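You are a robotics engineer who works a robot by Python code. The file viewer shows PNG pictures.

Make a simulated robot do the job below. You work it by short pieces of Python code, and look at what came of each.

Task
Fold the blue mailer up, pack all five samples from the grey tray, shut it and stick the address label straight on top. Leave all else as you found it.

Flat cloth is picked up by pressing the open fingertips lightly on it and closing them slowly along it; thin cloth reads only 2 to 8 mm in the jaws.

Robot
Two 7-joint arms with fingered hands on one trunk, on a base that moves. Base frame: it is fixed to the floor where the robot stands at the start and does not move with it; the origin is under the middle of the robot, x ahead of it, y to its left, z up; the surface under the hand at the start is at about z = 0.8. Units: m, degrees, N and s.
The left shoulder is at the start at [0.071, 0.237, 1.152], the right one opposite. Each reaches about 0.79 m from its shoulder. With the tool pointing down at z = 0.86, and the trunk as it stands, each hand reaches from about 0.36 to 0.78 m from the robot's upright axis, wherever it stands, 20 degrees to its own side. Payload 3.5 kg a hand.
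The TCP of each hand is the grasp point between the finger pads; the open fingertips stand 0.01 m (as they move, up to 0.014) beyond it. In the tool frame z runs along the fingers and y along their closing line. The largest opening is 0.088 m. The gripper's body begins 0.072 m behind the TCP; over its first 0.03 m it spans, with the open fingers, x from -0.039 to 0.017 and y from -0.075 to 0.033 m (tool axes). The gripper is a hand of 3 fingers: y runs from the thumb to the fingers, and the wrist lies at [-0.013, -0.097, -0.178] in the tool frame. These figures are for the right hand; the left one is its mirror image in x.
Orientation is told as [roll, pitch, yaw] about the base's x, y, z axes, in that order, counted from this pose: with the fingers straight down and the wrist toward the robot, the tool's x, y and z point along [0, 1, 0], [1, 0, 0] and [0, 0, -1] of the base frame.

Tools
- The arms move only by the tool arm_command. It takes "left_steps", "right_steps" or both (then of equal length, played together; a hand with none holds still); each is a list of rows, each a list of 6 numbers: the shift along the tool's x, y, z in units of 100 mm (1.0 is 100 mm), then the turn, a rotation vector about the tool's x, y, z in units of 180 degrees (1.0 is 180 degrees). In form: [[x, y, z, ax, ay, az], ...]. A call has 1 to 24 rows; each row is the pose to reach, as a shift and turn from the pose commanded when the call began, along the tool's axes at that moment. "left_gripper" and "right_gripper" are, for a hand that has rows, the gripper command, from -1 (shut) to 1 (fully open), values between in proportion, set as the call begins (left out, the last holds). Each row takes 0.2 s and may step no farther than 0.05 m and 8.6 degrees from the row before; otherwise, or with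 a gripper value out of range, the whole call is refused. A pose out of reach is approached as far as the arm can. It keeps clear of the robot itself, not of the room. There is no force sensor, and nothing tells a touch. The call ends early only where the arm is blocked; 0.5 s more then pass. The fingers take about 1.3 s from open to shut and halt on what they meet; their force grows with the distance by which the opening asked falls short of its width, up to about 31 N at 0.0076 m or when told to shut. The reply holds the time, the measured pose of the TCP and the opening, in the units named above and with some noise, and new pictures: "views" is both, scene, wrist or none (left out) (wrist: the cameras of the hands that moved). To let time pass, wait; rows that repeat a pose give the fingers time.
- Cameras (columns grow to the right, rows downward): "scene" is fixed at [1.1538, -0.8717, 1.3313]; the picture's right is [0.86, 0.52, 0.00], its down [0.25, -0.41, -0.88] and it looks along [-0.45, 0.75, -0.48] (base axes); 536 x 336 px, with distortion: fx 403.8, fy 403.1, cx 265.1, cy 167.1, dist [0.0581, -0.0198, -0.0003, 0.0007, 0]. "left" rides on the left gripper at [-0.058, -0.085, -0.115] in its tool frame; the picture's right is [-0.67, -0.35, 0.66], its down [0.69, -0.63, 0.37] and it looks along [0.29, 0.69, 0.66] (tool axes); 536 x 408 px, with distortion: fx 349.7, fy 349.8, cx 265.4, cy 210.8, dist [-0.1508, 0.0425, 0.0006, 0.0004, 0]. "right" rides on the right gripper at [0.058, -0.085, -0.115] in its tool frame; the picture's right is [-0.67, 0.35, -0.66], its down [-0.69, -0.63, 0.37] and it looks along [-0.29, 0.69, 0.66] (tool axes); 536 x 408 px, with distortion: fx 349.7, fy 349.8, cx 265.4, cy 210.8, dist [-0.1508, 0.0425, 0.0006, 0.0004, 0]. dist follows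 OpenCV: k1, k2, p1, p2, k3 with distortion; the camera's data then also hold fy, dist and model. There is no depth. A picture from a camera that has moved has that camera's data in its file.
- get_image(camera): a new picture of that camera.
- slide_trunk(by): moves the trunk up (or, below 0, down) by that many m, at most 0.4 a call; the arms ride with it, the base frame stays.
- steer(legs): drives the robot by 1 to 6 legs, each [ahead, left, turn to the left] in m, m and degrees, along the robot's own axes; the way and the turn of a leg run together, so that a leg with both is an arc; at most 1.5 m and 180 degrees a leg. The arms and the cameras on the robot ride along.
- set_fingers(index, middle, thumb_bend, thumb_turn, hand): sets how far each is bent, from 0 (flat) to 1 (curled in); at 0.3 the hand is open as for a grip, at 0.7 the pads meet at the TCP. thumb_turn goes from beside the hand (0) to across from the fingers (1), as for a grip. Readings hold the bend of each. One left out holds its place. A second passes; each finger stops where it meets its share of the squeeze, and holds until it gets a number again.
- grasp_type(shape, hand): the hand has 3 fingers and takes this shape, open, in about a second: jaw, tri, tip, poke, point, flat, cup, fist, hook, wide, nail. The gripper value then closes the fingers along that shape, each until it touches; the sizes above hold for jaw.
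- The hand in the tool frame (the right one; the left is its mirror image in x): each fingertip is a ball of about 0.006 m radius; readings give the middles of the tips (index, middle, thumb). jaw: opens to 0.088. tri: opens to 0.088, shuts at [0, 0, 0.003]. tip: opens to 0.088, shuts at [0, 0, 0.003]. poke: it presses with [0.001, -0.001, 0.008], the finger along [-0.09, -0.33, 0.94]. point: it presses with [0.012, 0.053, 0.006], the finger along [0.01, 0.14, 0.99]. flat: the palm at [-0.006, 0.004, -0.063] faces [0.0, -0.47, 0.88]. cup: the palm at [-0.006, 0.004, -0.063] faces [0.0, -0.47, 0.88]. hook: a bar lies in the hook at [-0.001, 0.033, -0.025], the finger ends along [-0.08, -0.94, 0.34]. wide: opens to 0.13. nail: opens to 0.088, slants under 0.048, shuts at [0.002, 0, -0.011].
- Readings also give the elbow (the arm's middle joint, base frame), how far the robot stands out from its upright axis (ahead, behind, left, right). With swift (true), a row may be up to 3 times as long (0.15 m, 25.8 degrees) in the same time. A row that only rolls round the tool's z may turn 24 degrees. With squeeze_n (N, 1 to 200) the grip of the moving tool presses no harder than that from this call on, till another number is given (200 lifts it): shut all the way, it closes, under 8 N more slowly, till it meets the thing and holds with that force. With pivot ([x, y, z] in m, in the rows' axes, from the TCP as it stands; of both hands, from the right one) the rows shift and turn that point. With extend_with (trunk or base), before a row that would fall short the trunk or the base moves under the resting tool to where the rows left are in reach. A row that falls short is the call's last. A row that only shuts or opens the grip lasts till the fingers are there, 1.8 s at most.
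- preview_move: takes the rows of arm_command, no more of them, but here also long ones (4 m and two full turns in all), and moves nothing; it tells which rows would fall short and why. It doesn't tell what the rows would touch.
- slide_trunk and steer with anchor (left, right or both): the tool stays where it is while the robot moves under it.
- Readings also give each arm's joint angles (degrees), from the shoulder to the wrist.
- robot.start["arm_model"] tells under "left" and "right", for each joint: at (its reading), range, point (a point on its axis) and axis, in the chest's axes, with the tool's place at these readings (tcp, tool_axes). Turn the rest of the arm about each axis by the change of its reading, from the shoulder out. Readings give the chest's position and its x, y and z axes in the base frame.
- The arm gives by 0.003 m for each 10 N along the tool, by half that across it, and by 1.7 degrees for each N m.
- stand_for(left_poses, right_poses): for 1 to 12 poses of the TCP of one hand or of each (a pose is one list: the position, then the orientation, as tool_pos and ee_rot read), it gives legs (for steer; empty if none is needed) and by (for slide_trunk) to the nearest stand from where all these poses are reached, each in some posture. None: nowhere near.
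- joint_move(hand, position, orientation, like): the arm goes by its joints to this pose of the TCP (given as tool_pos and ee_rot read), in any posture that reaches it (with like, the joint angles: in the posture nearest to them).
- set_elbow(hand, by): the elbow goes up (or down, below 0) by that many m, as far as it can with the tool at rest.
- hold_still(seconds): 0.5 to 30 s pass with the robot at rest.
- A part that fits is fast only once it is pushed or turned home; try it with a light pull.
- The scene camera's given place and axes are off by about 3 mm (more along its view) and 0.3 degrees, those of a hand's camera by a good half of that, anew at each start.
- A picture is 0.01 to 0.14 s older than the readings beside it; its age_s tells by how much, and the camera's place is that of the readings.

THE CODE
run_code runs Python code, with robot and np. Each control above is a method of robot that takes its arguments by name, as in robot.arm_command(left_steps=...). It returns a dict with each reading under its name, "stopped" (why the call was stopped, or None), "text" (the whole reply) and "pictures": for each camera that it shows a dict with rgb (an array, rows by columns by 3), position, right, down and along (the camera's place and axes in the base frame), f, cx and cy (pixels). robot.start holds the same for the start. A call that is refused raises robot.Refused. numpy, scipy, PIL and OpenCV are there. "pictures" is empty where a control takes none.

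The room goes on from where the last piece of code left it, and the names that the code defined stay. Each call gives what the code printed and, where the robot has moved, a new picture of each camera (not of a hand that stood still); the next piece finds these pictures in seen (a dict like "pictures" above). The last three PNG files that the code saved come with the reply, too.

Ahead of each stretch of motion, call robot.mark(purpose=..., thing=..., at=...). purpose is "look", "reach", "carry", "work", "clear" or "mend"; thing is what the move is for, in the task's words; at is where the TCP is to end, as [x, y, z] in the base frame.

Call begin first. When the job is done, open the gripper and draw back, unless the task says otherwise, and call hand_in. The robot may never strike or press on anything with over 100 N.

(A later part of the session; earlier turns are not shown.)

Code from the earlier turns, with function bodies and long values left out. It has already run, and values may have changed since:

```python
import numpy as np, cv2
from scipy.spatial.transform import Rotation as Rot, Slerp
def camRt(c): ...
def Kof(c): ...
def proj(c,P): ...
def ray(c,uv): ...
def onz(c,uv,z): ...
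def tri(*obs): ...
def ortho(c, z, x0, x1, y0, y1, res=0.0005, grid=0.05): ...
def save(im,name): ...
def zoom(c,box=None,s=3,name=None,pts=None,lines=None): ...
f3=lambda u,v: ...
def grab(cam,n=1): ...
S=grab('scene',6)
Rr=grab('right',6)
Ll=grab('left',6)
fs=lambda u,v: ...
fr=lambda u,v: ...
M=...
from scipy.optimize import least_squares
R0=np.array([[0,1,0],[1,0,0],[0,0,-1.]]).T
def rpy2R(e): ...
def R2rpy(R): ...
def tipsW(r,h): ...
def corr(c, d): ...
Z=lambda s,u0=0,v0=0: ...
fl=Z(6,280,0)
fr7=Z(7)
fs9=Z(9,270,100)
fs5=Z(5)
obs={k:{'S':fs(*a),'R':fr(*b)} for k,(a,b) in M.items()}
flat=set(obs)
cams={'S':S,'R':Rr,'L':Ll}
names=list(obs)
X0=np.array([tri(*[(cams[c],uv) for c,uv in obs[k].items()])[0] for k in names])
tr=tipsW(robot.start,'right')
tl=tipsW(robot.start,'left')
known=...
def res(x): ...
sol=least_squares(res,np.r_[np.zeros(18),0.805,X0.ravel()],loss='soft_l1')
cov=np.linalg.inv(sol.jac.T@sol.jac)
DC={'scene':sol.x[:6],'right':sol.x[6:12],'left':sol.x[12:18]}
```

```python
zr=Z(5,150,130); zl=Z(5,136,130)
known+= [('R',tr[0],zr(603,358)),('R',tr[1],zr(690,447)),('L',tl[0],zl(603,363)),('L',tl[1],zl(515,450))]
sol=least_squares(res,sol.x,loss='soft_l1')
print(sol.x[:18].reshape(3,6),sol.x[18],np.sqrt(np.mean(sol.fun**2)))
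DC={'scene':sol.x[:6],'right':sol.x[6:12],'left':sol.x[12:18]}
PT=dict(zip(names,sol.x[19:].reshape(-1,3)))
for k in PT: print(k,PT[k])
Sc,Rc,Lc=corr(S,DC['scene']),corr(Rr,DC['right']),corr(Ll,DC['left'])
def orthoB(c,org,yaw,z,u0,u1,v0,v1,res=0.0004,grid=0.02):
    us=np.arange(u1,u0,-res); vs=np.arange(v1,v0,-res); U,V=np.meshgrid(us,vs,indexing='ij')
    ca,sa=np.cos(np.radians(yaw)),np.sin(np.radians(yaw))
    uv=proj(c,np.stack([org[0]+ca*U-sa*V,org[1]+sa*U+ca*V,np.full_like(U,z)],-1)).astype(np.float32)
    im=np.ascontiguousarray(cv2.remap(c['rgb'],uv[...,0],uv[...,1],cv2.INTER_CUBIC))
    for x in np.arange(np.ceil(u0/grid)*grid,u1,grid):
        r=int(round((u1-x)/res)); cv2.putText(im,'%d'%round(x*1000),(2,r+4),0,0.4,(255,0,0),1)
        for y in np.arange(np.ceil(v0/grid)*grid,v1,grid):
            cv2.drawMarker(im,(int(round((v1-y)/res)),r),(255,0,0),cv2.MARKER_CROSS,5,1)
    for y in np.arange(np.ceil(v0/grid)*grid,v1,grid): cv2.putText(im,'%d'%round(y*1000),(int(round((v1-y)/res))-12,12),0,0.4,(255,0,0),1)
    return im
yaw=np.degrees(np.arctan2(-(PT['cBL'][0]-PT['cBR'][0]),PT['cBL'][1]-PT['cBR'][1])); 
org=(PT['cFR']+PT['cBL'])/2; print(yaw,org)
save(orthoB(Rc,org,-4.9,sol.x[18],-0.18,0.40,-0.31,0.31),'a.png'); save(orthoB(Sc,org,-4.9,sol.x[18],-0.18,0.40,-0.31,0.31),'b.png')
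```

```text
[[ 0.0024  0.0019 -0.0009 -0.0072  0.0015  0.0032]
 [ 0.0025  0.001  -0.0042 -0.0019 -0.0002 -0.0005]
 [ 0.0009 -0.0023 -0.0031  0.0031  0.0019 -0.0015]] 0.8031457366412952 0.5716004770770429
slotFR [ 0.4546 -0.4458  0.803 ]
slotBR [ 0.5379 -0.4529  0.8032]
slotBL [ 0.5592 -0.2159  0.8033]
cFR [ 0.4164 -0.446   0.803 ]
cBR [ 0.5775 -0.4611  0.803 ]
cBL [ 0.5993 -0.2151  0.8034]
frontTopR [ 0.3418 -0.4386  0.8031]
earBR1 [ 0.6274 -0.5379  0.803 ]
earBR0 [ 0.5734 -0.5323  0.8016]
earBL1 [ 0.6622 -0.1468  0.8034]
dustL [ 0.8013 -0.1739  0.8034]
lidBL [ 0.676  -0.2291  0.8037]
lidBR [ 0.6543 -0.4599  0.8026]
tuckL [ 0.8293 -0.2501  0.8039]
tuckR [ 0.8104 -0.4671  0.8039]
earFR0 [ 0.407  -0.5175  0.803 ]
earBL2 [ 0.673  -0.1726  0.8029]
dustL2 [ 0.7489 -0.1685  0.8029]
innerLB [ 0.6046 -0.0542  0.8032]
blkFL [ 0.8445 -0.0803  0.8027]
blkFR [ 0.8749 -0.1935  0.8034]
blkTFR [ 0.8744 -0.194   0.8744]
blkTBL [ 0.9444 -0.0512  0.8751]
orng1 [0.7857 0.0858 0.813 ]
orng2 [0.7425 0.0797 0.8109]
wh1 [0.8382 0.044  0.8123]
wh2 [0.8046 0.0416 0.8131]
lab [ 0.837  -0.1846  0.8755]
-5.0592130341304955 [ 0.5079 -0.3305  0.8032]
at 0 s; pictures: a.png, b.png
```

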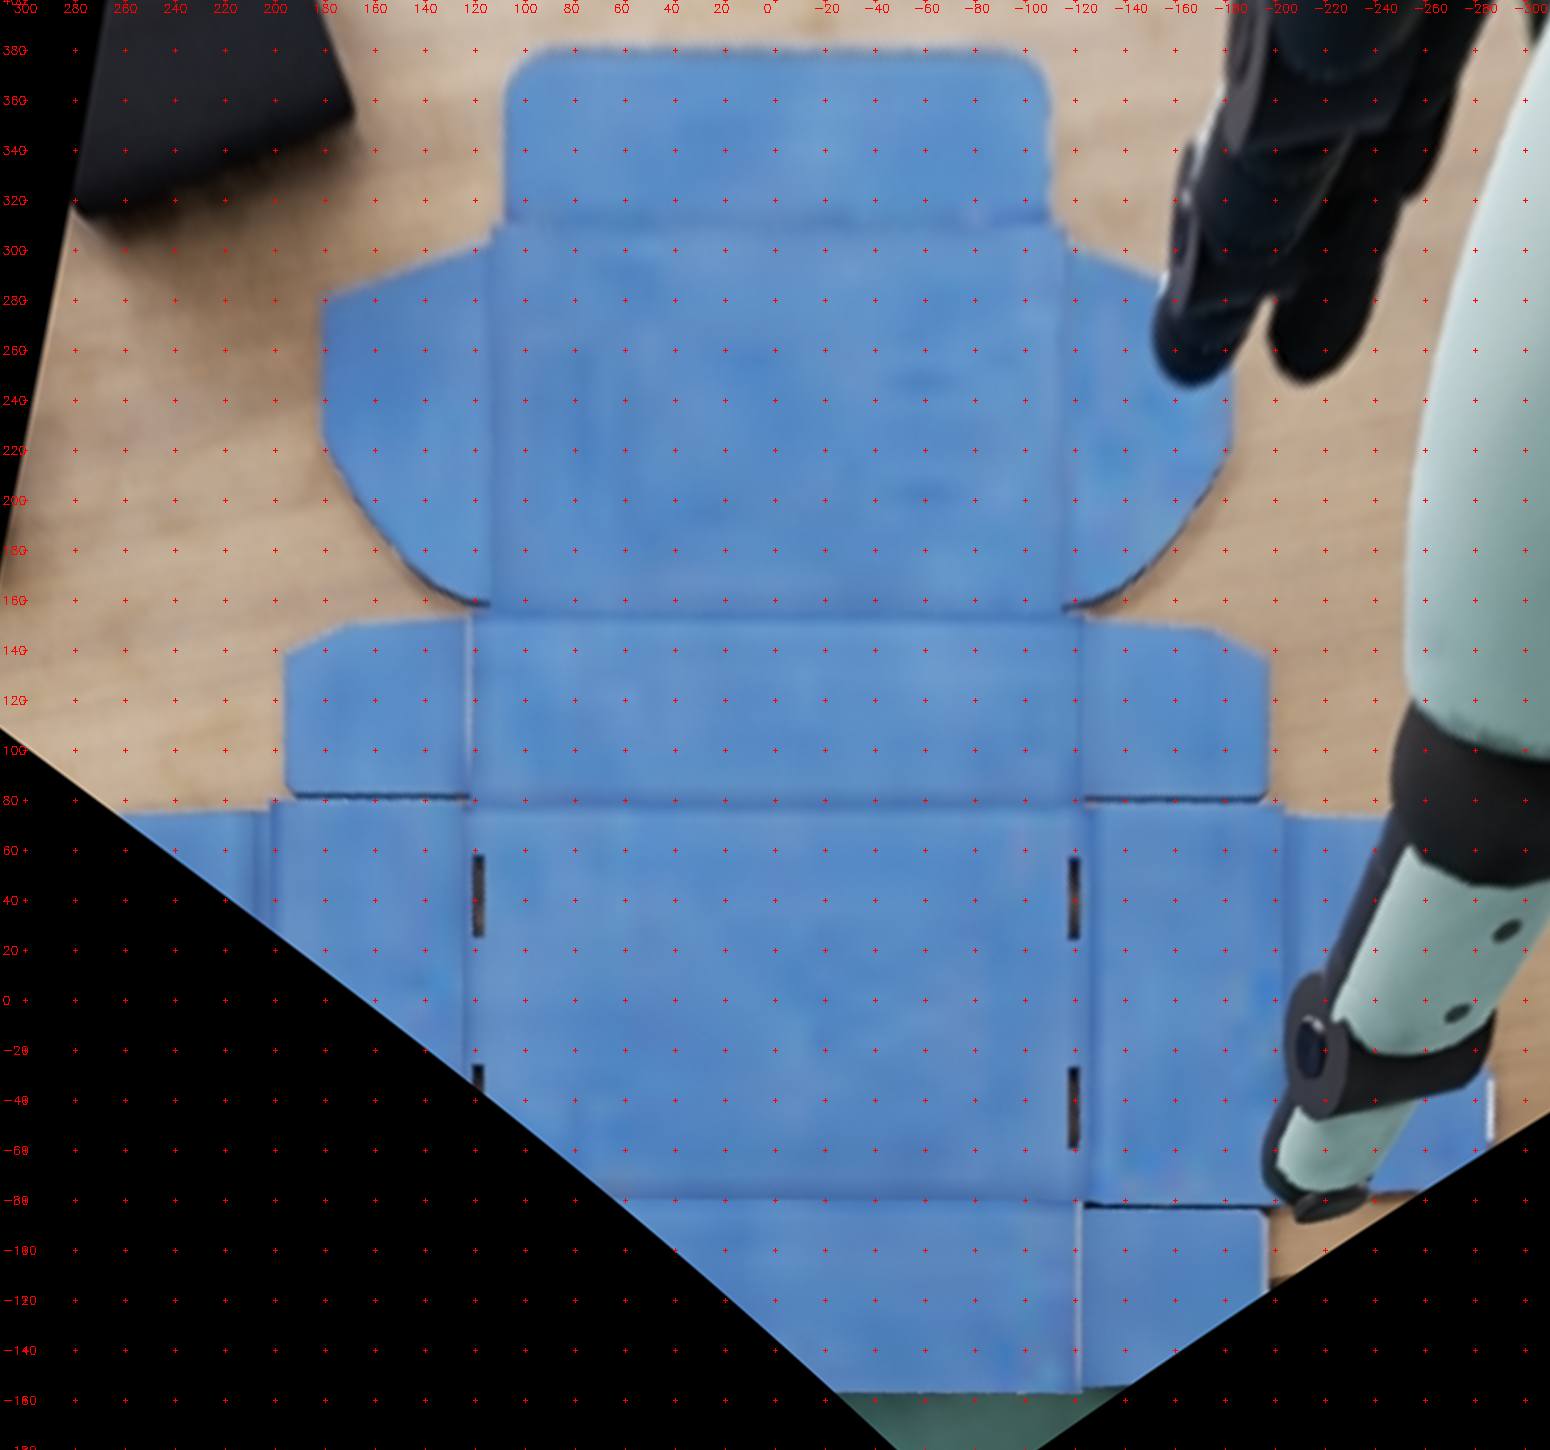

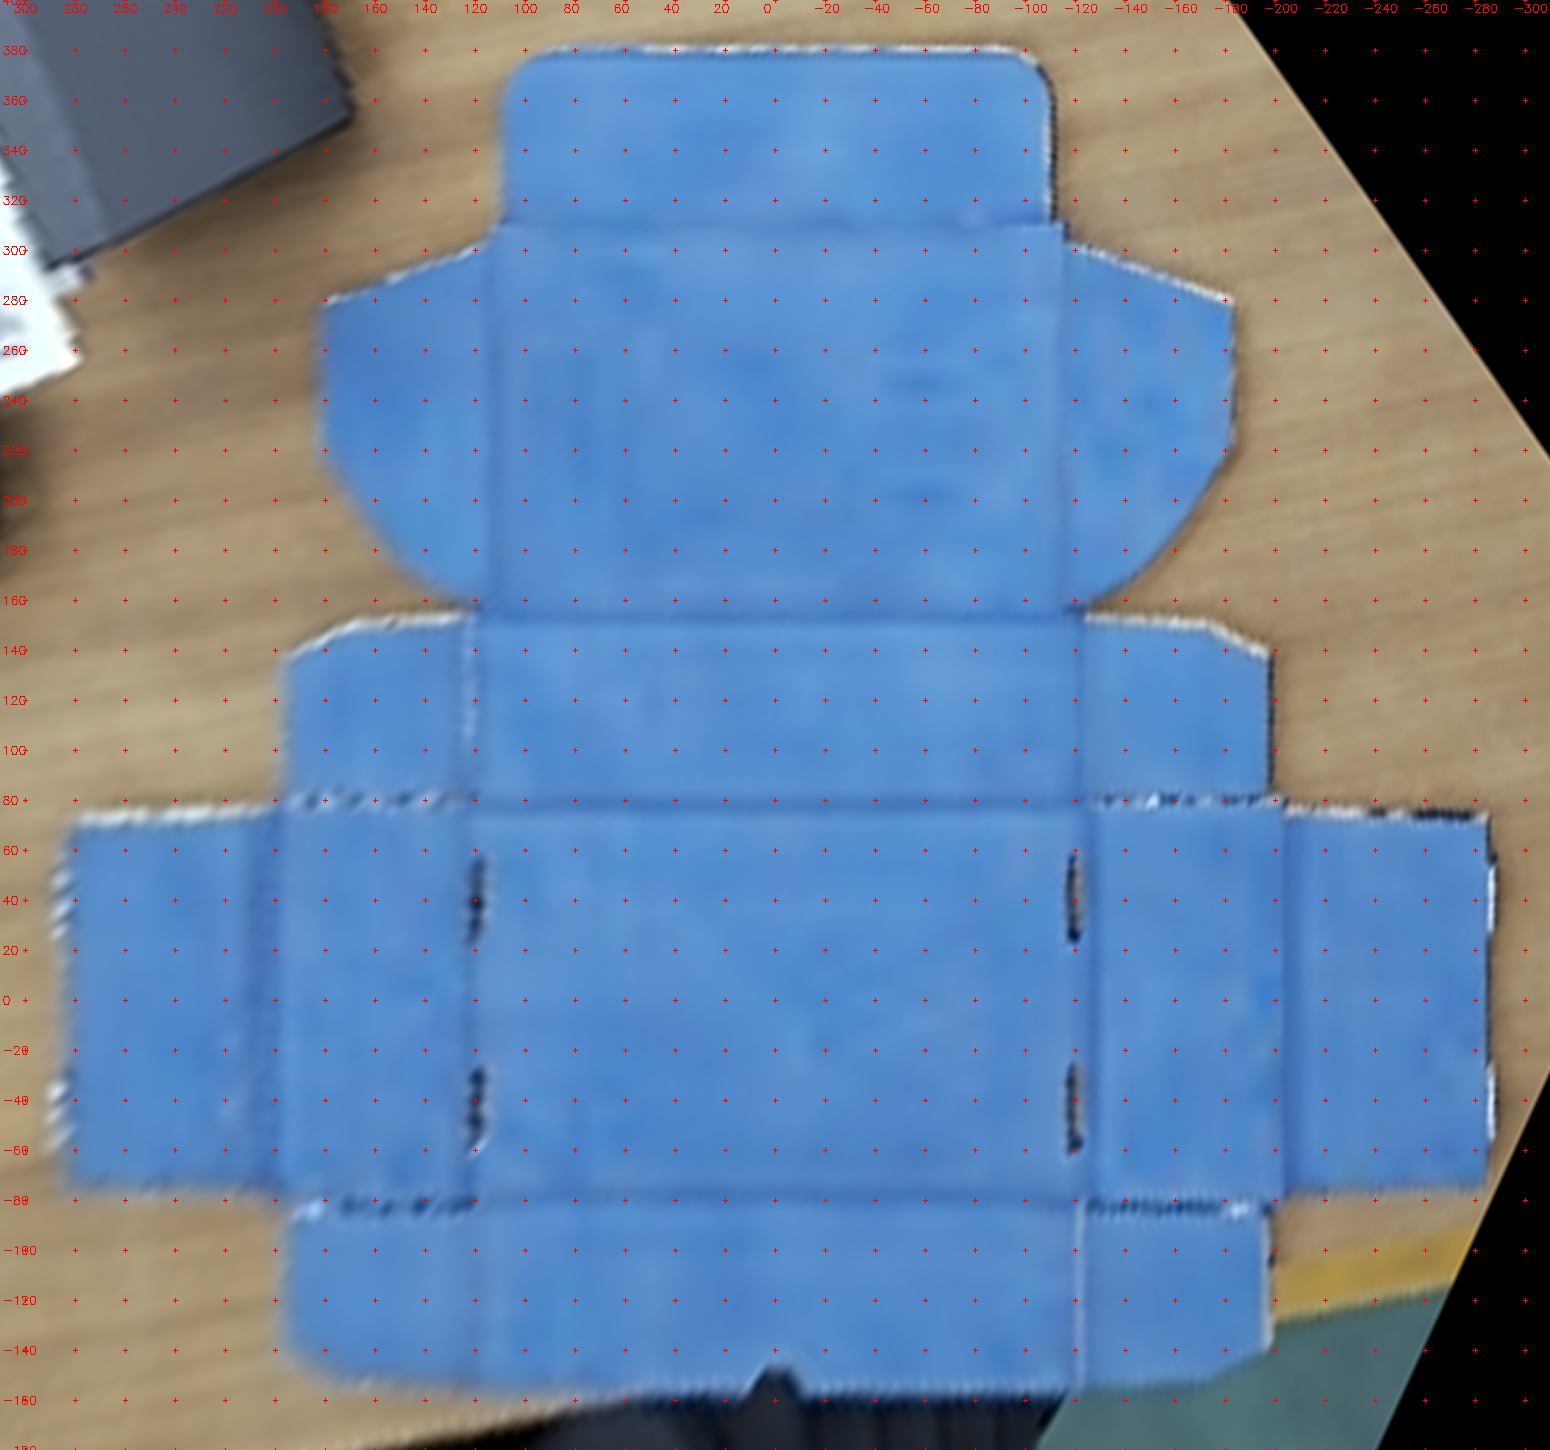

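```python
import time
src2 = r'''
AM=robot.start['arm_model']
def fk(h,q):
    m=AM[h]; R=np.eye(3); t=np.zeros(3); pts=[];axs=[]
    for i in range(7):
        p=np.array(m['point'][i]); a=np.array(m['axis'][i]); a=a/np.linalg.norm(a)
        pts.append(R@p+t); axs.append(R@a)
        Ri=Rot.from_rotvec(a*np.radians(q[i]-m['at'][i])).as_matrix()
        t=t+R@(p-Ri@p); R=R@Ri
    return R@np.array(m['tcp'])+t, R@np.array(m['tool_axes']).T, np.array(pts), np.array(axs)
def chest(r): return np.array(r['chest position']), np.array(r['chest axes']).T
def ik(h,p,R,q0,ch,it=60):
    cp,cR=ch; p=cR.T@(np.array(p)-cp); R=cR.T@R; q=np.array(q0,float); rg=np.array(AM[h]['range'])
    mid=rg.mean(1); half=(rg[:,1]-rg[:,0])/2
    for i in range(it):
        pp,RR,pts,axs=fk(h,q); e=np.r_[p-pp,0.25*Rot.from_matrix(R@RR.T).as_rotvec()]
        if np.linalg.norm(e)<2e-4: break
        J=np.vstack([np.cross(axs,pp-pts).T,0.25*axs.T])
        s=(q-mid)/half; W=np.diag(1/(1+20*s**10))
        Jp=W@J.T@np.linalg.inv(J@W@J.T+1e-4*np.eye(6))
        dq=Jp@e+(np.eye(7)-Jp@J)@(-0.05*s**7)
        dq*=min(1,0.3/np.abs(dq).max()); q=np.clip(q+np.degrees(dq),rg[:,0]+2,rg[:,1]-2)
    return q,np.linalg.norm(e)
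# ---- box model (mm), flat coordinates u (away from robot), v (left)
TH=3.0
def mir(P): return [(u,-v) for u,v in P]
def miru(P): return [(-u,v) for u,v in P]
earB=[(82,122),(82,194),(85,197),(138,197),(151,173),(154,122)]
inner=[(-75,209),(-74,284),(-57,284),(-55,287),(-28,287),(-26,284),(26,284),(28,287),(55,287),(57,284),(74,284),(75,209)]
dust=[(158,114),(161,128),(170,142),(190,160),(226,182),(280,182),(303,114)]
PAN={ # name: parent, hinge point, axis (positive = folding up), outline
'base':(None,None,None,[(-79,-125.5),(79,-125.5),(79,125.5),(-79,125.5)]),
'front':('base',(-79,0),(0,1),[(-79,-122),(-79,122),(-156,122),(-156,10),(-147,4),(-147,-4),(-156,-10),(-156,-122)]),
'back':('base',(79,0),(0,-1),[(79,-122),(155,-122),(155,122),(79,122)]),
'lid':('back',(155,0),(0,-1),[(155,-114),(311,-114),(311,114),(155,114)]),
'tuck':('lid',(311,0),(0,-1),[(311,-109),(364,-109),(376,-104),(381,-92),(381,92),(376,104),(364,109),(311,109)]),
'dustL':('lid',(0,114),(1,0),dust),'dustR':('lid',(0,-114),(-1,0),mir(dust)),
'eBL':('back',(0,122),(1,0),earB),'eBR':('back',(0,-122),(-1,0),mir(earB)),
'eFL':('front',(0,122),(1,0),miru(earB)),'eFR':('front',(0,-122),(-1,0),miru(mir(earB))),
'outL':('base',(0,125.5),(1,0),[(-80,125.5),(-80,202),(80,202),(80,125.5)]),
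'strL':('outL',(0,202),(1,0),[(-75,202),(-75,209),(75,209),(75,202)]),
'inL':('strL',(0,209),(1,0),inner),
'outR':('base',(0,-125.5),(-1,0),mir([(-80,125.5),(-80,202),(80,202),(80,125.5)])),
'strR':('outR',(0,-202),(-1,0),mir([(-75,202),(-75,209),(75,209),(75,202)])),
'inR':('strR',(0,-209),(-1,0),mir(inner))}
def Rz(a): return Rot.from_euler('z',a,degrees=True).as_matrix()
def Rx(a): return Rot.from_euler('x',a,degrees=True).as_matrix()
def Ry(a): return Rot.from_euler('y',a,degrees=True).as_matrix()
def panT(st,n):
    # flat mm coordinates (w=0 at the middle of the card) -> box mm
    par,hp,ax,_=PAN[n]
    if par is None: return np.eye(3),np.zeros(3)
    R,t=panT(st,par); p=np.array([*hp,0.]); Ri=Rot.from_rotvec(np.array([*ax,0.])*np.radians(st.get(n,0))).as_matrix()
    return R@Ri, t+R@(p-Ri@p)
ZT=0.800
def B2W(st,P):
    P=np.asarray(P,float); return (P/1000)@Rz(st['yaw']).T+np.array([st['x'],st['y'],ZT+TH/2000+st.get('z',0)])
def W2B(st,P): return (np.asarray(P,float)-np.array([st['x'],st['y'],ZT+TH/2000+st.get('z',0)]))@Rz(st['yaw'])*1000
def panB(st,n,P):
    R,t=panT(st,n); return np.asarray(P,float)@R.T+t
def panW(st,n,P): return B2W(st,panB(st,n,P))
def boxlines(st,only=None,w=0):
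    L=[]
    for n in PAN:
        if only and n not in only: continue
        W=panW(st,n,[(u,v,w) for u,v in PAN[n][3]]); L+=[(W[i],W[(i+1)%len(W)]) for i in range(len(W))]
    return L
def cc(c,name): return corr(c,DC[name])
'''
open('util2.py','w').write(src2); exec(src2)
st={'x':0.5072,'y':-0.331,'yaw':-4.95}
r=robot.start; ch=chest(r); L=[]
for h in('left','right'):
    p,R,pts,axs=fk(h,r[h+'_joint angles']); W=pts@ch[1].T+ch[0]; print(h,p@ch[1].T+ch[0]); print(W); print((pts-p)@R)
    L+=[(W[i],W[i+1]) for i in range(6)]
zoom(Sc,None,3,'a.png',lines=boxlines(st,w=1.5)+L)
zoom(Sc,(0,0,100,100),12,'b.png',pts=list(tr)); zoom(Sc,(160,0,290,90),11,'c.png',pts=list(tl))
```

```text
left [0.5215 0.0938 1.0092]
[[0.0518 0.1736 1.1441]
 [0.0715 0.2374 1.1528]
 [0.1458 0.2749 1.1178]
 [0.3353 0.3414 1.0475]
 [0.3828 0.2685 1.0879]
 [0.4243 0.1064 1.1868]
 [0.4575 0.1064 1.1429]]
[[ 0.08   -0.4694 -0.1358]
 [ 0.1438 -0.4497 -0.1446]
 [ 0.1813 -0.3754 -0.1094]
 [ 0.2478 -0.186  -0.0388]
 [ 0.1748 -0.1385 -0.079 ]
 [ 0.0126 -0.0968 -0.1778]
 [ 0.0127 -0.0637 -0.1339]]
right [ 0.3878 -0.4013  1.1004]
[[ 0.0518 -0.1724  1.1442]
 [ 0.0654 -0.2384  1.1469]
 [ 0.0423 -0.3009  1.208 ]
 [ 0.0163 -0.454   1.3534]
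 [ 0.1114 -0.4551  1.3411]
 [ 0.2907 -0.4139  1.2781]
 [ 0.3238 -0.414   1.2342]]
[[ 0.2285 -0.3362 -0.0441]
 [ 0.1625 -0.3225 -0.0469]
 [ 0.1001 -0.3455 -0.108 ]
 [-0.053  -0.3711 -0.2536]
 [-0.054  -0.276  -0.2411]
 [-0.0127 -0.0969 -0.1779]
 [-0.0127 -0.0638 -0.134 ]]
at 0 s; pictures: a.png, b.png, c.png
```

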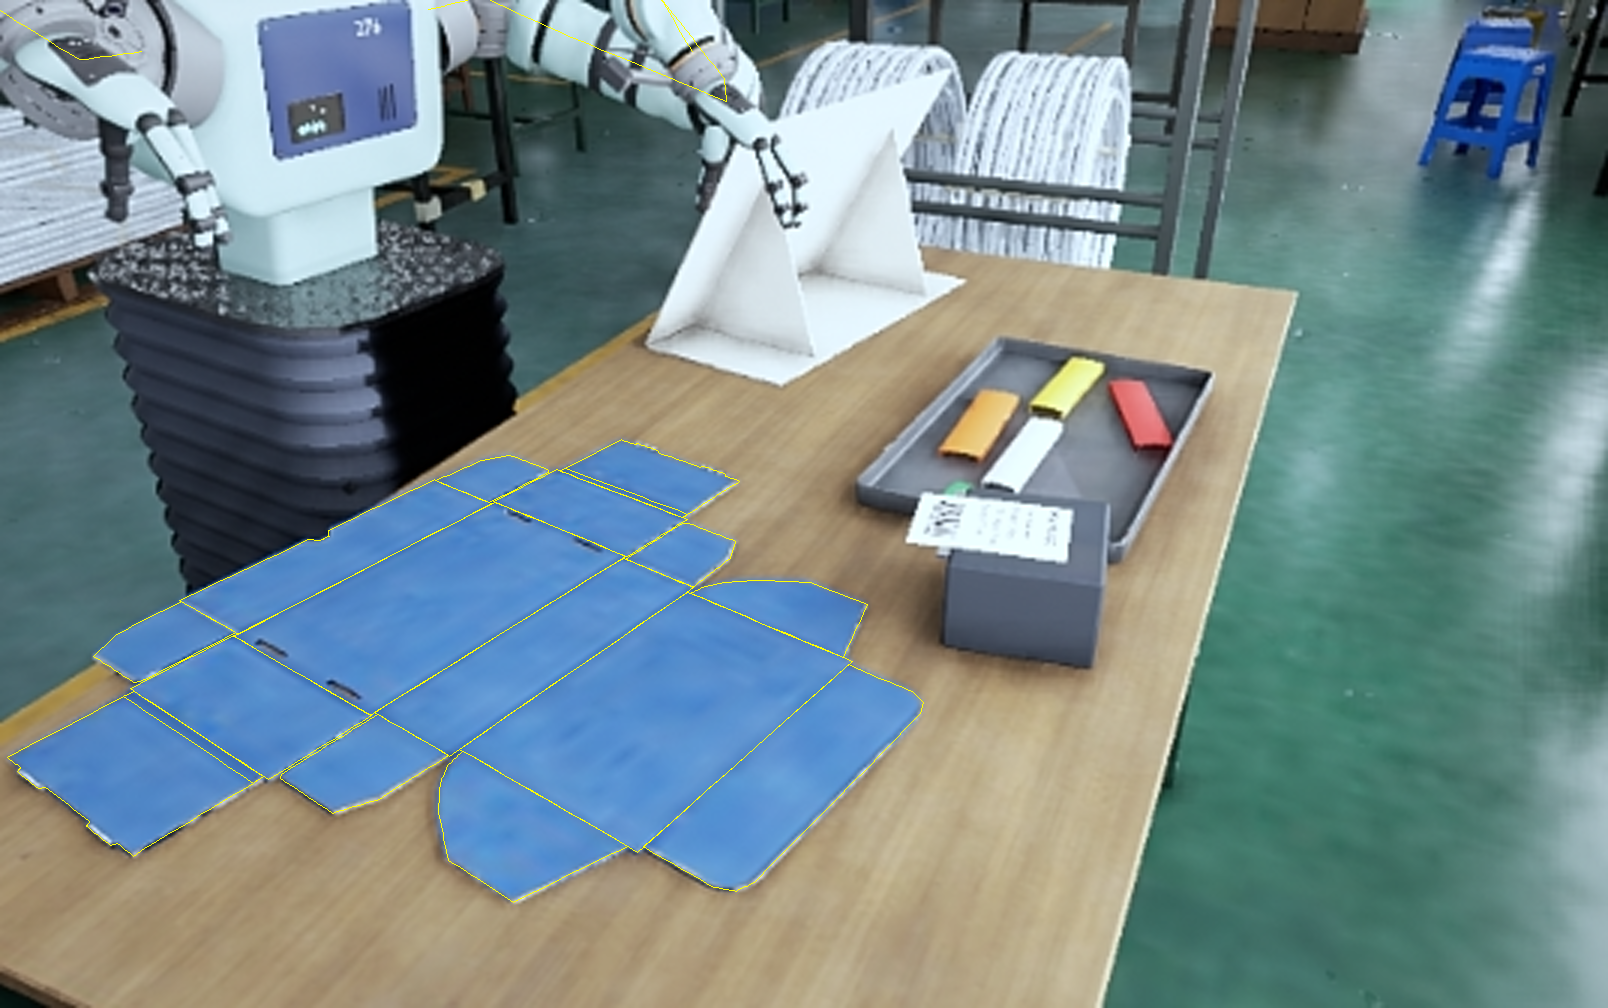

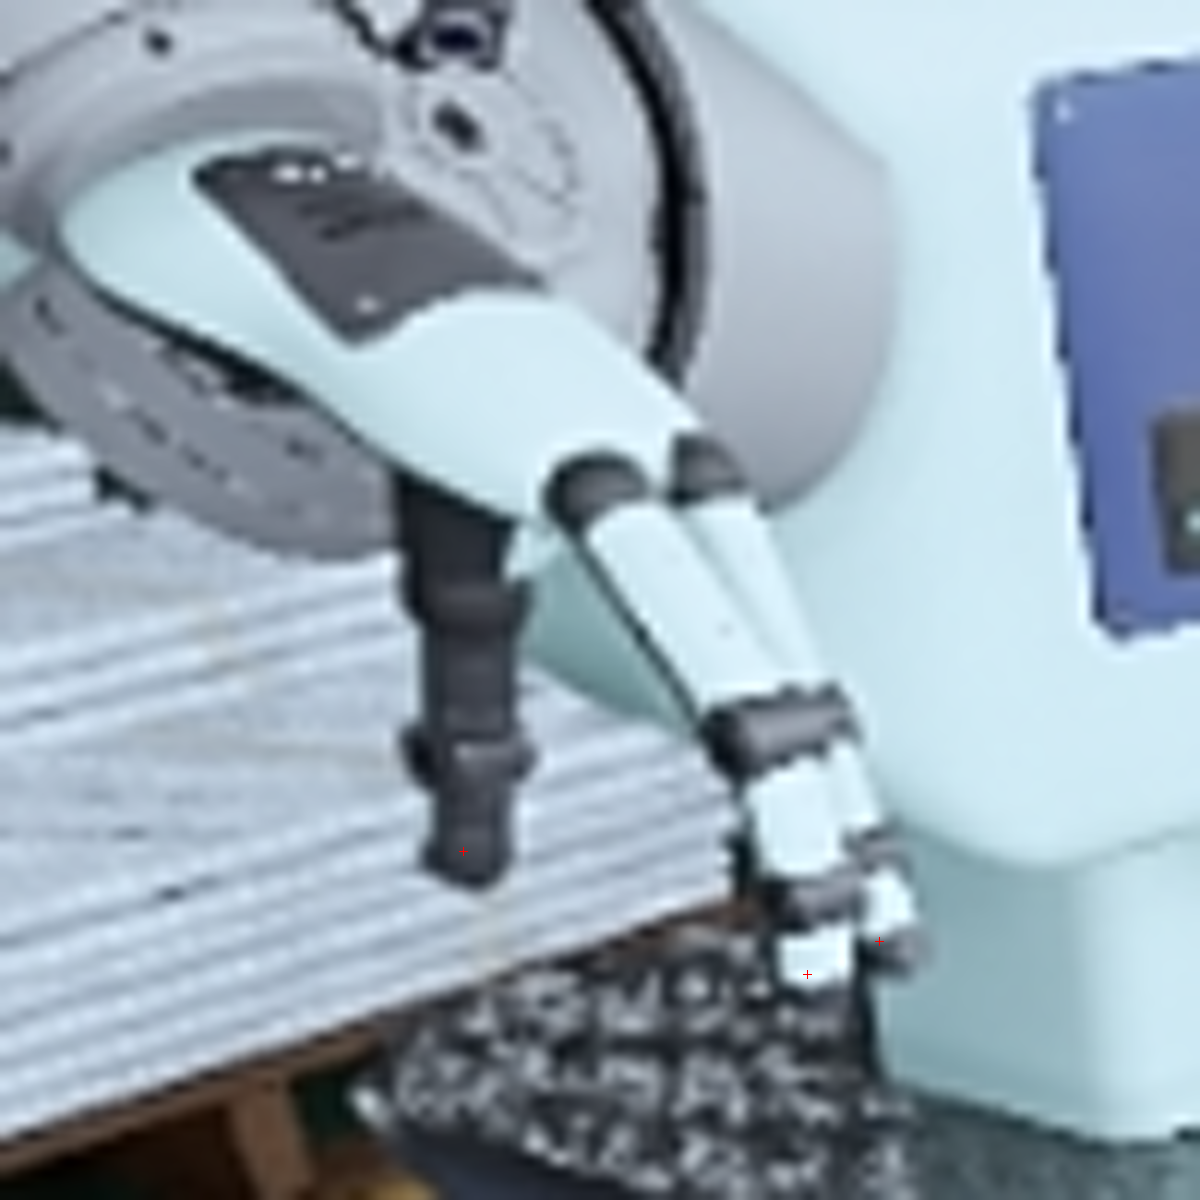

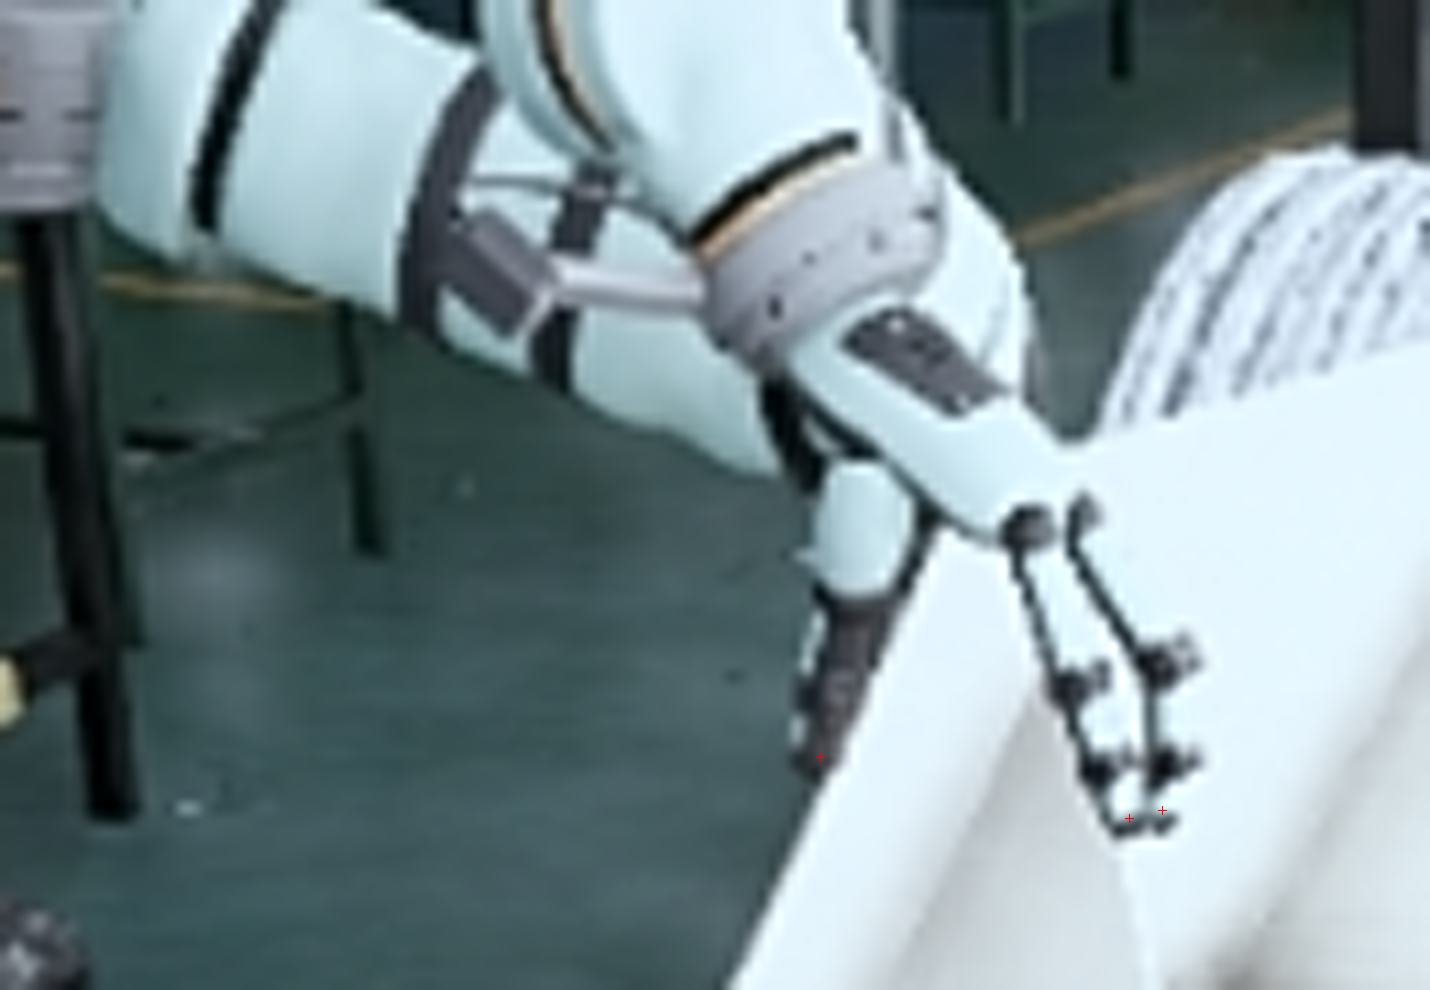

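```python
def rayTool(c,uv,h,r):
    t,d=ray(c,uv); R=rpy2R(r[h+'_ee_rot']); t=R.T@(t-np.array(r[h+'_tool_pos'])); d=R.T@d[0]
    if h=='left': t=t*[-1,1,1]; d=d*[-1,1,1]
    return t,d
def triR(L):
    A=np.zeros((3,3));b=np.zeros(3)
    for t,d in L: Mx=np.eye(3)-np.outer(d,d);A+=Mx;b+=Mx@t
    p=np.linalg.solve(A,b); return p,[round(float(np.linalg.norm((np.eye(3)-np.outer(d,d))@(p-t))),4) for t,d in L]
a=Z(11,160,0); b=Z(12); r=robot.start
J={'iMCP':[(Sc,a(1033,527),'left'),(Sc,b(705,472),'right'),(Rc,f3(1105,500),'right')],
'iPIP':[(Sc,a(1080,682),'left'),(Sc,b(815,715),'right'),(Rc,zr(770,290),'right')],
'iDIP':[(Sc,a(1108,768),'left'),(Sc,b(875,850),'right'),(Rc,zr(650,330),'right')],
'mMCP':[(Sc,a(1085,512),'left'),(Sc,b(598,492),'right')],
'mPIP':[(Sc,a(1170,660),'left'),(Sc,b(765,737),'right')],
'mDIP':[(Sc,a(1172,760),'left'),(Sc,b(812,900),'right')],
'tMCP':[(Sc,a(858,605),'left'),(Sc,b(465,600),'right'),(Rc,zr(640,970),'right')],
'tIP':[(Sc,a(835,700),'left'),(Sc,b(468,762),'right'),(Rc,zr(350,1150),'right')],
'tCMC':[(Sc,a(865,460),'left'),(Rc,zr(1150,620),'right')],
'ring':[(Sc,a(825,270),'left'),(Sc,b(170,130),'right')]}
for k,v in J.items(): print(k,triR([rayTool(c,uv,h,r) for c,uv,h in v]))
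# white stand
print(onz(Sc,f3(645,347),0.8),onz(Sc,f3(780,387),0.8),onz(Sc,f3(967,282),0.8))
print('table',onz(Sc,f3(1297,293),.8),onz(Sc,f3(1103,1000),.8),onz(Sc,f3(400,490),.8),onz(Sc,f3(640,342),.8),onz(Sc,f3(0,745),.8),onz(Sc,f3(0,962),.8),onz(Sc,f3(70,1005),.8))
print(onz(Rc,fr(612,1618),.8),onz(Rc,fr(655,1630),.8))
```

```text
iMCP (array([ 0.0096,  0.0242, -0.068 ]), [0.0009, 0.002, 0.0019])
iPIP (array([ 0.0094,  0.0368, -0.0314]), [0.0008, 0.002, 0.0021])
iDIP (array([ 0.0088,  0.0446, -0.011 ]), [0.0005, 0.0019, 0.002])
mMCP (array([-0.0088,  0.0281, -0.069 ]), [0.0004, 0.0004])
mPIP (array([-0.0084,  0.0533, -0.0353]), [0.0006, 0.0006])
mDIP (array([-0.0081,  0.054 , -0.0099]), [0.0007, 0.0007])
tMCP (array([ 0.0027, -0.0347, -0.0415]), [0.0005, 0.0006, 0.0004])
tIP (array([ 0.0009, -0.0439, -0.0149]), [0.0003, 0.0004, 0.0005])
tCMC (array([ 0.0088, -0.0264, -0.0794]), [0.0, 0.0])
ring (array([-0.0125, -0.051 , -0.1168]), [0.0028, 0.0028])
[0.3269 0.1705 0.8   ] [0.5221 0.1526 0.8   ] [0.5556 0.5711 0.8   ]
table [0.9365 0.7382 0.8   ] [ 1.073  -0.4278  0.8   ] [ 0.3467 -0.2225  0.8   ] [0.3124 0.18   0.8   ] [ 0.3893 -0.6016  0.8   ] [ 0.5632 -0.6995  0.8   ] [ 0.6206 -0.6972  0.8   ]
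[ 0.3793 -0.5181  0.8   ] [ 0.3831 -0.5318  0.8   ]
at 0 s; pictures: none, as the robot has not moved
```

```python
robot.mark(purpose='reach',thing='front wall of the blue mailer',at=[0.355,-0.41,0.79])
r=robot.grasp_type(shape='flat',hand='right'); print(r['text']); LAST=r
S2=cc(grab('scene',3),'scene'); R2=cc(grab('right',2),'right')
zoom(S2,(0,0,120,100),10,'a.png',pts=list(tipsW(r,'right')))
```

```text
time: 0.9
left_tool_pos: [0.5245, 0.0916, 1.0057]
left_ee_rot: [0.2, 0.0, 0.0]
left_grip_width: 0.0877
left_shape: jaw
left_bend: [0.3, 0.3, 0.3, 0.97]
left_fingertips: [[-0.0044, 0.0485, 0.002], [0.0093, 0.05, 0.0031], [-0.0002, -0.0504, 0.0012]]
left_joint angles: [66.5, 35.7, -36.3, 111.5, 88.3, -134.7, 110.3]
left_elbow: [0.3355, 0.3408, 1.0468]
right_tool_pos: [0.3895, -0.4028, 1.0971]
right_ee_rot: [0.2, 0.1, -0.1]
right_grip_width: 0.0001
right_shape: flat
right_bend: [0.0, 0.04, 0.32, 0.09]
right_fingertips: [[0.0101, 0.0806, -0.0191], [-0.0088, 0.0853, -0.0113], [0.0407, 0.0424, -0.0381]]
right_joint angles: [41.0, 139.1, -36.3, 126.8, 127.0, -41.4, 31.9]
right_elbow: [0.0148, -0.4541, 1.3532]
trunk travel left (down, up): [-0.225, 0.23]
robot x, y, heading: [-0.0007, 0.0022, 0.3]
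stands out: [0.588, 0.23, 0.411, 0.528]
chest position: [0.0151, -0.0004, 1.1485]
chest axes: [[0.9898, 0.0001, -0.1422], [0.0, 1.0, 0.0009], [0.1422, -0.0009, 0.9898]]
at 1 s; pictures: scene, right, a.png
```

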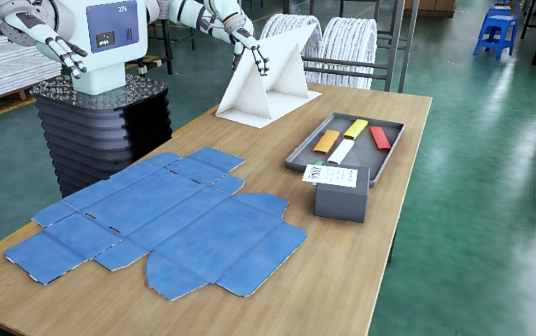

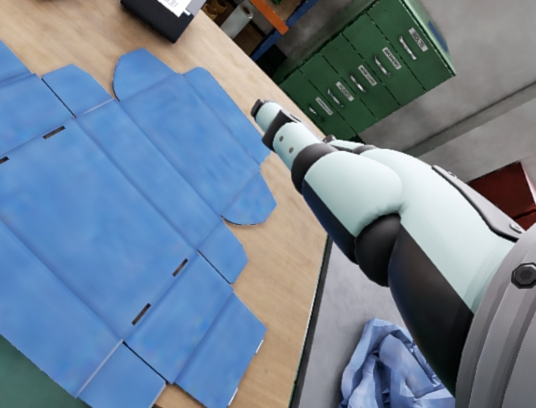

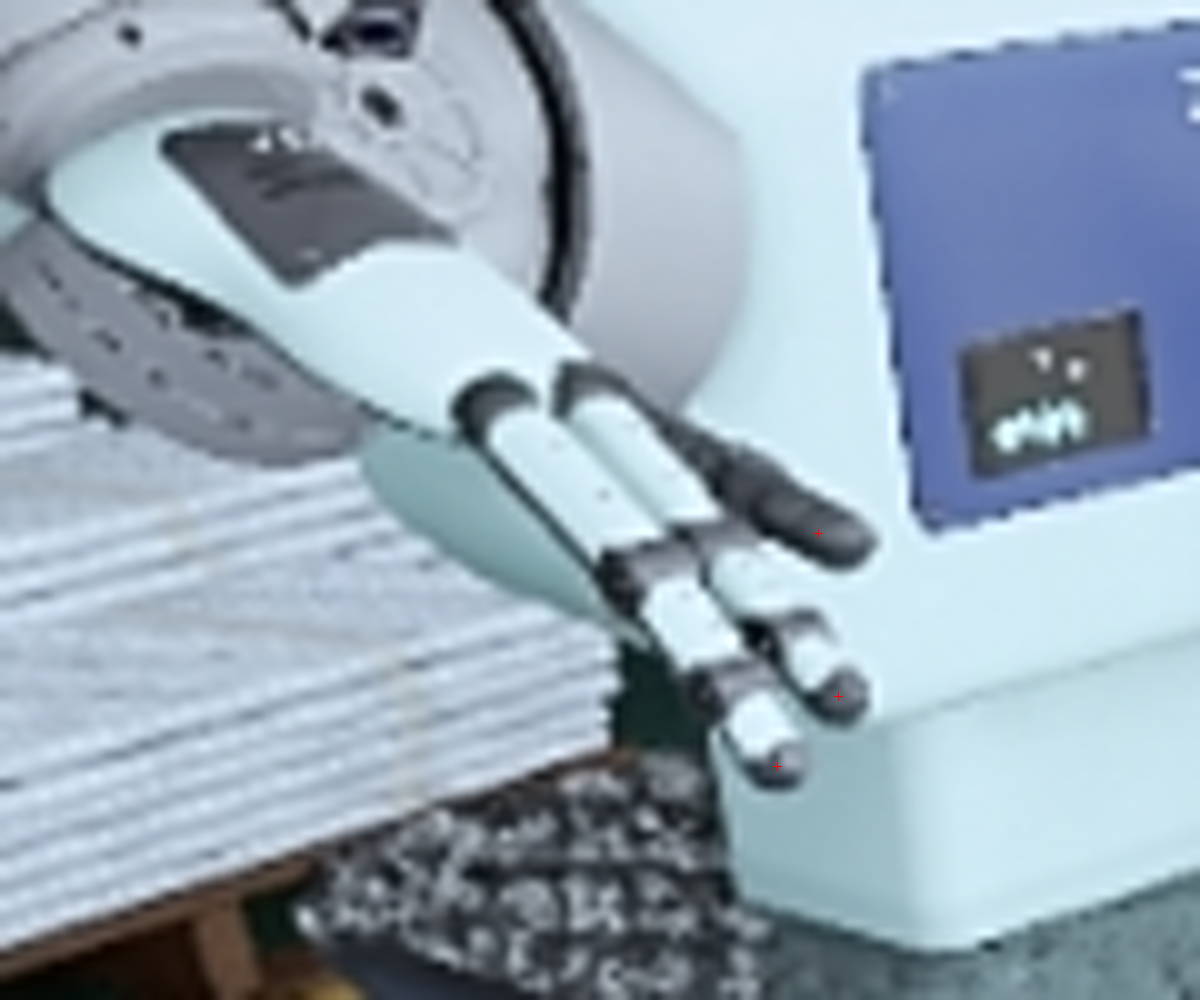

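```python
src3 = r'''
def U(v): v=np.asarray(v,float); return v/np.linalg.norm(v)
def ori(yaw,up=0,roll=0):
    # heading yaw; up = fingers pitched up from straight down; roll about the heading
    return Rz(yaw)@Rx(roll)@Ry(-up)@R0
def mx(h): return np.array([-1,1,1.]) if h=='left' else np.ones(3)
def handcaps(h,tips):
    tips=np.array(tips)*mx(h); C=[]
    def fing(m,t,Lf):
        d=t-m; n=np.linalg.norm(d); e=d/n; out=U(np.array([0,e[2],-e[1]])); b=np.sqrt(max(Lf**2-n*n,0))*0.42
        p=m+0.5*d+out*b; q=m+0.84*d+out*b*0.62
        return [(m,p,0.0075),(p,q,0.007),(q,t,0.006)]
    C+=fing(np.array([.0096,.024,-.068]),tips[0],0.080); C+=fing(np.array([-.009,.028,-.069]),tips[1],0.085)
    cm=np.array([.008,-.024,-.079]); t=tips[2]; m=cm+0.48*(t-cm)
    C+=[(cm,m,0.013),(m,t,0.0068)]
    C+=[(np.array([.003,-.04,-.105]),np.array([.008,.018,-.072]),0.012),(np.array([-.022,-.04,-.105]),np.array([-.01,.022,-.073]),0.012)]
    C+=[(np.array([-.0127,-.066,-.137]),np.array([-.0127,-.07,-.142]),0.044),(np.array([-.0127,-.097,-.178]),np.array([-.0127,-.098,-.179]),0.058)]
    C+=[(np.array([.058,-.085,-.115]),np.array([.064,-.099,-.128]),0.022),(np.array([.058,-.085,-.125]),np.array([0,-.06,-.13]),0.008)]
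    return [(a*mx(h),b*mx(h),r) for a,b,r in C]
CAPN=['i1','i2','i3','m1','m2','m3','t1','t2','palm1','palm2','ring','wrist','cam','brk']
def handpts(h,p,R,tips,n=7):
    P=[];rad=[];nm=[]
    for (a,b,r),k in zip(handcaps(h,tips),CAPN):
        P.append(np.linspace(a,b,n)); rad+=[r]*n; nm+=[k]*n
    return np.vstack(P)@R.T+p,np.array(rad),nm
def polydist(Q,poly):
    poly=np.array(poly,float); d=np.full(len(Q),1e9); ins=np.zeros(len(Q),bool)
    for i in range(len(poly)):
        a,b=poly[i],poly[(i+1)%len(poly)]; e=b-a; t=np.clip((Q-a)@e/(e@e),0,1)
        d=np.minimum(d,np.linalg.norm(Q-a-t[:,None]*e,axis=1))
        if a[1]!=b[1]: ins^=((a[1]>Q[:,1])!=(b[1]>Q[:,1]))&(Q[:,0]<a[0]+(Q[:,1]-a[1])*e[0]/e[1])
    return np.where(ins,0,d)
def edge_x(y): return 0.3578-0.0995*(y+0.33)
def clear(h,p,R,tips,st,lim=12):
    P,rad,nm=handpts(h,p,R,tips); Q=W2B(st,P); out={}
    for n in PAN:
        Rp,t=panT(st,n); F=(Q-t)@Rp; d=np.hypot(polydist(F[:,:2],PAN[n][3]),np.maximum(np.abs(F[:,2])-TH/2,0))-rad*1000
        i=d.argmin()
        if d[i]<lim: out[n]=(round(float(d[i]),1),nm[i])
    dx=np.maximum((edge_x(P[:,1])-P[:,0])*0.995,0); dz=np.maximum(np.maximum(P[:,2]-ZT,ZT-0.04-P[:,2]),0)
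    d=(np.hypot(dx,dz)-rad)*1000; i=d.argmin()
    if d[i]<lim: out['table']=(round(float(d[i]),1),nm[i])
    return out
def hh(a,b):
    P,r,n=handpts(*a); Q,s,m=handpts(*b); D=np.linalg.norm(P[:,None]-Q[None],axis=2)-r[:,None]-s[None]
    i,j=np.unravel_index(D.argmin(),D.shape); return round(float(D[i,j]*1000)),n[i],m[j]
def at(pt,R,tool): return (np.asarray(pt,float)-R@np.asarray(tool,float),R)
CMD={}
def meas(r,h): return np.array(r[h+'_tool_pos'],float),rpy2R(r[h+'_ee_rot'])
def sync(r,*hs):
    for h in hs: CMD[h]=meas(r,h)
def ang(A,B): return np.degrees(np.linalg.norm(Rot.from_matrix(A.T@B).as_rotvec()))
def dense(W,smooth=0):
    out=[W[0]]
    for (p,R),(q,S_) in zip(W[:-1],W[1:]):
        n=max(1,int(max(np.linalg.norm(q-p)/0.002,ang(R,S_)/0.5))); rv=Rot.from_matrix(R.T@S_).as_rotvec()
        out+=[(p+(q-p)*t,R@Rot.from_rotvec(rv*t).as_matrix()) for t in np.arange(1,n+1)/n]
    if smooth and len(out)>4:
        P=np.array([o[0] for o in out]); Rs=np.array([o[1] for o in out]); N=len(out); o2=[]
        for i in range(N):
            k=min(smooth,i,N-1-i); u,_,vt=np.linalg.svd(Rs[i-k:i+k+1].mean(0)); o2.append((P[i-k:i+k+1].mean(0),u@vt))
        out=o2
    return out
def cost(D,v,w): return np.r_[0,np.cumsum([max(np.linalg.norm(b[0]-a[0])/v,ang(a[1],b[1])/w,1e-9) for a,b in zip(D[:-1],D[1:])])]
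def sample(D,c,n,ease=True):
    wts=np.ones(n)
    if ease and n>=4: wts[0]=0.6; wts[-1]=0.45
    out=[]
    for s in np.cumsum(wts)/wts.sum()*c[-1]:
        i=int(min(max(np.searchsorted(c,s),1),len(c)-1)); t=min((s-c[i-1])/(c[i]-c[i-1]),1); (p,R),(q,S_)=D[i-1],D[i]
        out.append((p+(q-p)*t,R@Rot.from_rotvec(Rot.from_matrix(R.T@S_).as_rotvec()*t).as_matrix()))
    return out
def plan(left=None,right=None,v=0.04,w=8.0,smooth=0,n=None):
    Ds={h:dense([CMD[h]]+list(W),smooth) for h,W in(('left',left),('right',right)) if W is not None}
    cs={h:cost(D,v,w) for h,D in Ds.items()}; m=max(c[-1] for c in cs.values())
    if n is None:
        n=int(np.ceil(m-1e-6)); n=max(n,1)
        if n>=3: n=int(np.ceil(m+0.95))
    return {h:sample(Ds[h],cs[h],n) for h in Ds}
def rows(h,poses,frm=None):
    p0,R_=frm or CMD[h]
    return [[float(x) for x in np.r_[R_.T@(p-p0)/0.1,Rot.from_matrix(R_.T@R).as_rotvec()/np.pi]] for p,R in poses]
def brief(r,hs=('left','right')):
    if r.get('stopped'): print('STOPPED:',r['stopped'])
    known_=('time','left_','right_','trunk','robot x','stands','chest','at ')
    for l in r['text'].split('\n'):
        if not l.startswith(known_): print('  >',l)
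    for h in hs:
        p,R=meas(r,h); print(h,'t',r['time'],p,np.round(r[h+'_ee_rot'],1),'err mm',np.round((p-CMD[h][0])*1000,1),'deg',round(ang(R,CMD[h][1]),1),'w',r[h+'_grip_width'],'q',np.round(r[h+'_joint angles']).astype(int))
def run(pl,quiet=False,**kw):
    global LAST
    n=len(next(iter(pl.values()))); k=int(np.ceil(n/24)); b=np.linspace(0,n,k+1).astype(int)
    for i,j in zip(b[:-1],b[1:]):
        r=robot.arm_command(**{h+'_steps':rows(h,P[i:j]) for h,P in pl.items()},**kw); LAST=r
        for h,P in pl.items(): CMD[h]=P[j-1]
        if r.get('stopped'): brief(r,list(pl)); raise RuntimeError('stopped')
    if not quiet: brief(r,list(pl))
    return r
def prev(pl,frm=None):
    n=len(next(iter(pl.values()))); idx=np.unique(np.round(np.linspace(0,n-1,min(n,24))).astype(int))
    r=robot.preview_move(**{h+'_steps':rows(h,[P[i] for i in idx]) for h,P in pl.items()})
    return '\n'.join(l for l in r['text'].split('\n') if not l.startswith(('time','left_','right_','trunk t','robot x','stands','chest')))
def tipsT(h): return np.array(LAST[h+'_fingertips'])
def ikpath(h,poses,q=None,ch=None):
    q=LAST[h+'_joint angles'] if q is None else q; ch=ch or chest(LAST); out=[]
    for p,R in poses: q,e=ik(h,p,R,q,ch); out.append((q,e))
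    return out
def chestAt(x,y,hd,dz=0):
    c0,R_=chest(robot.start); return np.array([x,y,dz])+Rz(hd)@c0,Rz(hd)@R_
'''
open('util3.py','w').write(src3); exec(src3)
sync(LAST,'left','right')
FLAT=tipsT('right').copy(); JAWL=tipsT('left').copy(); FT=FLAT[:2].mean(0)
st2={'x':0.400,'y':-0.33,'yaw':5.7}
def K(st,uvh,yaw,up=0,roll=0,tool=(0,0,0)): return at(B2W(st,uvh),ori(st['yaw']+yaw,up,roll),tool)
A={'left':[K(st,(30,40,10),-30)],'right':[K(st,(-160,-95,-22),30,5,0,FT),K(st,(-110,-95,60),30,5,0,FT),K(st,(-50,-95,62),30,5,0,FT)]}
Bp={'left':[K(st2,(-22,40,10),-30)],'right':[K(st2,(230,-220,8),80,30,0,FT),K(st2,(230,-130,8),80,30,0,FT),K(st2,(170,-120,100),90,25,0,FT),K(st2,(60,-100,60),100,20,0,FT),K(st2,(90,-180,35),90,0,0,FT),K(st2,(-90,-180,35),90,0,0,FT),K(st2,(-65,-270,-15),80,10,0,FT),K(st2,(0,-130,120),90,10,0,FT),K(st2,(0,-120,30),90,0)]}
for nm,G,stands in(('A',A,[(-0.1,-0.3,0),(-0.05,-0.3,5),(0,-0.33,6),(0,-0.35,15)]),('B',Bp,[(0,-0.33,6),(0,-0.35,15),(0.04,-0.36,6),(0.03,-0.40,15),(0.03,-0.42,25)])):
  for s_ in stands:
    ch=chestAt(*s_); print(nm,s_)
    for h in G:
        wr=[ch[1].T@(p+R@(np.array([-.0127,-.097,-.178])*mx(h))-ch[0]) for p,R in G[h]]
        sh=np.array([.053,.238*(1 if h=='left' else -1),.009])
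        print('  ',h,[round(float(np.linalg.norm(w_-sh)),2) for w_ in wr],np.round(wr[0],2))
print(prev(plan(left=[(CMD['left'][0]+[0,0,0.02],CMD['left'][1])])))
```

```text
A (-0.1, -0.3, 0)
   left [0.55] [ 0.57  0.07 -0.08]
   right [0.3, 0.29, 0.34] [ 0.28 -0.21 -0.18]
A (-0.05, -0.3, 5)
   left [0.53] [ 0.52  0.03 -0.09]
   right [0.26, 0.23, 0.28] [ 0.22 -0.22 -0.19]
A (0, -0.33, 6)
   left [0.48] [ 0.48  0.05 -0.09]
   right [0.24, 0.2, 0.24] [ 0.17 -0.19 -0.2 ]
A (0, -0.35, 15)
   left [0.51] [ 0.49 -0.   -0.09]
   right [0.23, 0.18, 0.21] [ 0.14 -0.19 -0.2 ]
B (0, -0.33, 6)
   left [0.33] [ 0.3   0.06 -0.12]
   right [0.66, 0.63, 0.56, 0.5, 0.48, 0.33, 0.43, 0.38, 0.37] [ 0.62 -0.5  -0.2 ]
B (0, -0.35, 15)
   left [0.36] [ 0.31  0.03 -0.12]
   right [0.63, 0.6, 0.53, 0.47, 0.45, 0.31, 0.41, 0.35, 0.34] [ 0.54 -0.57 -0.21]
B (0.04, -0.36, 6)
   left [0.29] [ 0.27  0.09 -0.12]
   right [0.61, 0.59, 0.52, 0.46, 0.44, 0.29, 0.39, 0.34, 0.33] [ 0.58 -0.46 -0.21]
B (0.03, -0.4, 15)
   left [0.31] [ 0.3   0.09 -0.12]
   right [0.59, 0.56, 0.49, 0.43, 0.41, 0.26, 0.37, 0.31, 0.32] [ 0.52 -0.51 -0.22]
B (0.03, -0.42, 25)
   left [0.35] [ 0.32  0.05 -0.12]
   right [0.56, 0.53, 0.46, 0.4, 0.38, 0.24, 0.35, 0.28, 0.29] [ 0.44 -0.57 -0.23]
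every row is in reach
left fingertips at the last pose, as now bent (base frame): [[0.572, 0.088, 1.026], [0.573, 0.102, 1.025], [0.473, 0.093, 1.027]]
at 1 s; pictures: scene
```

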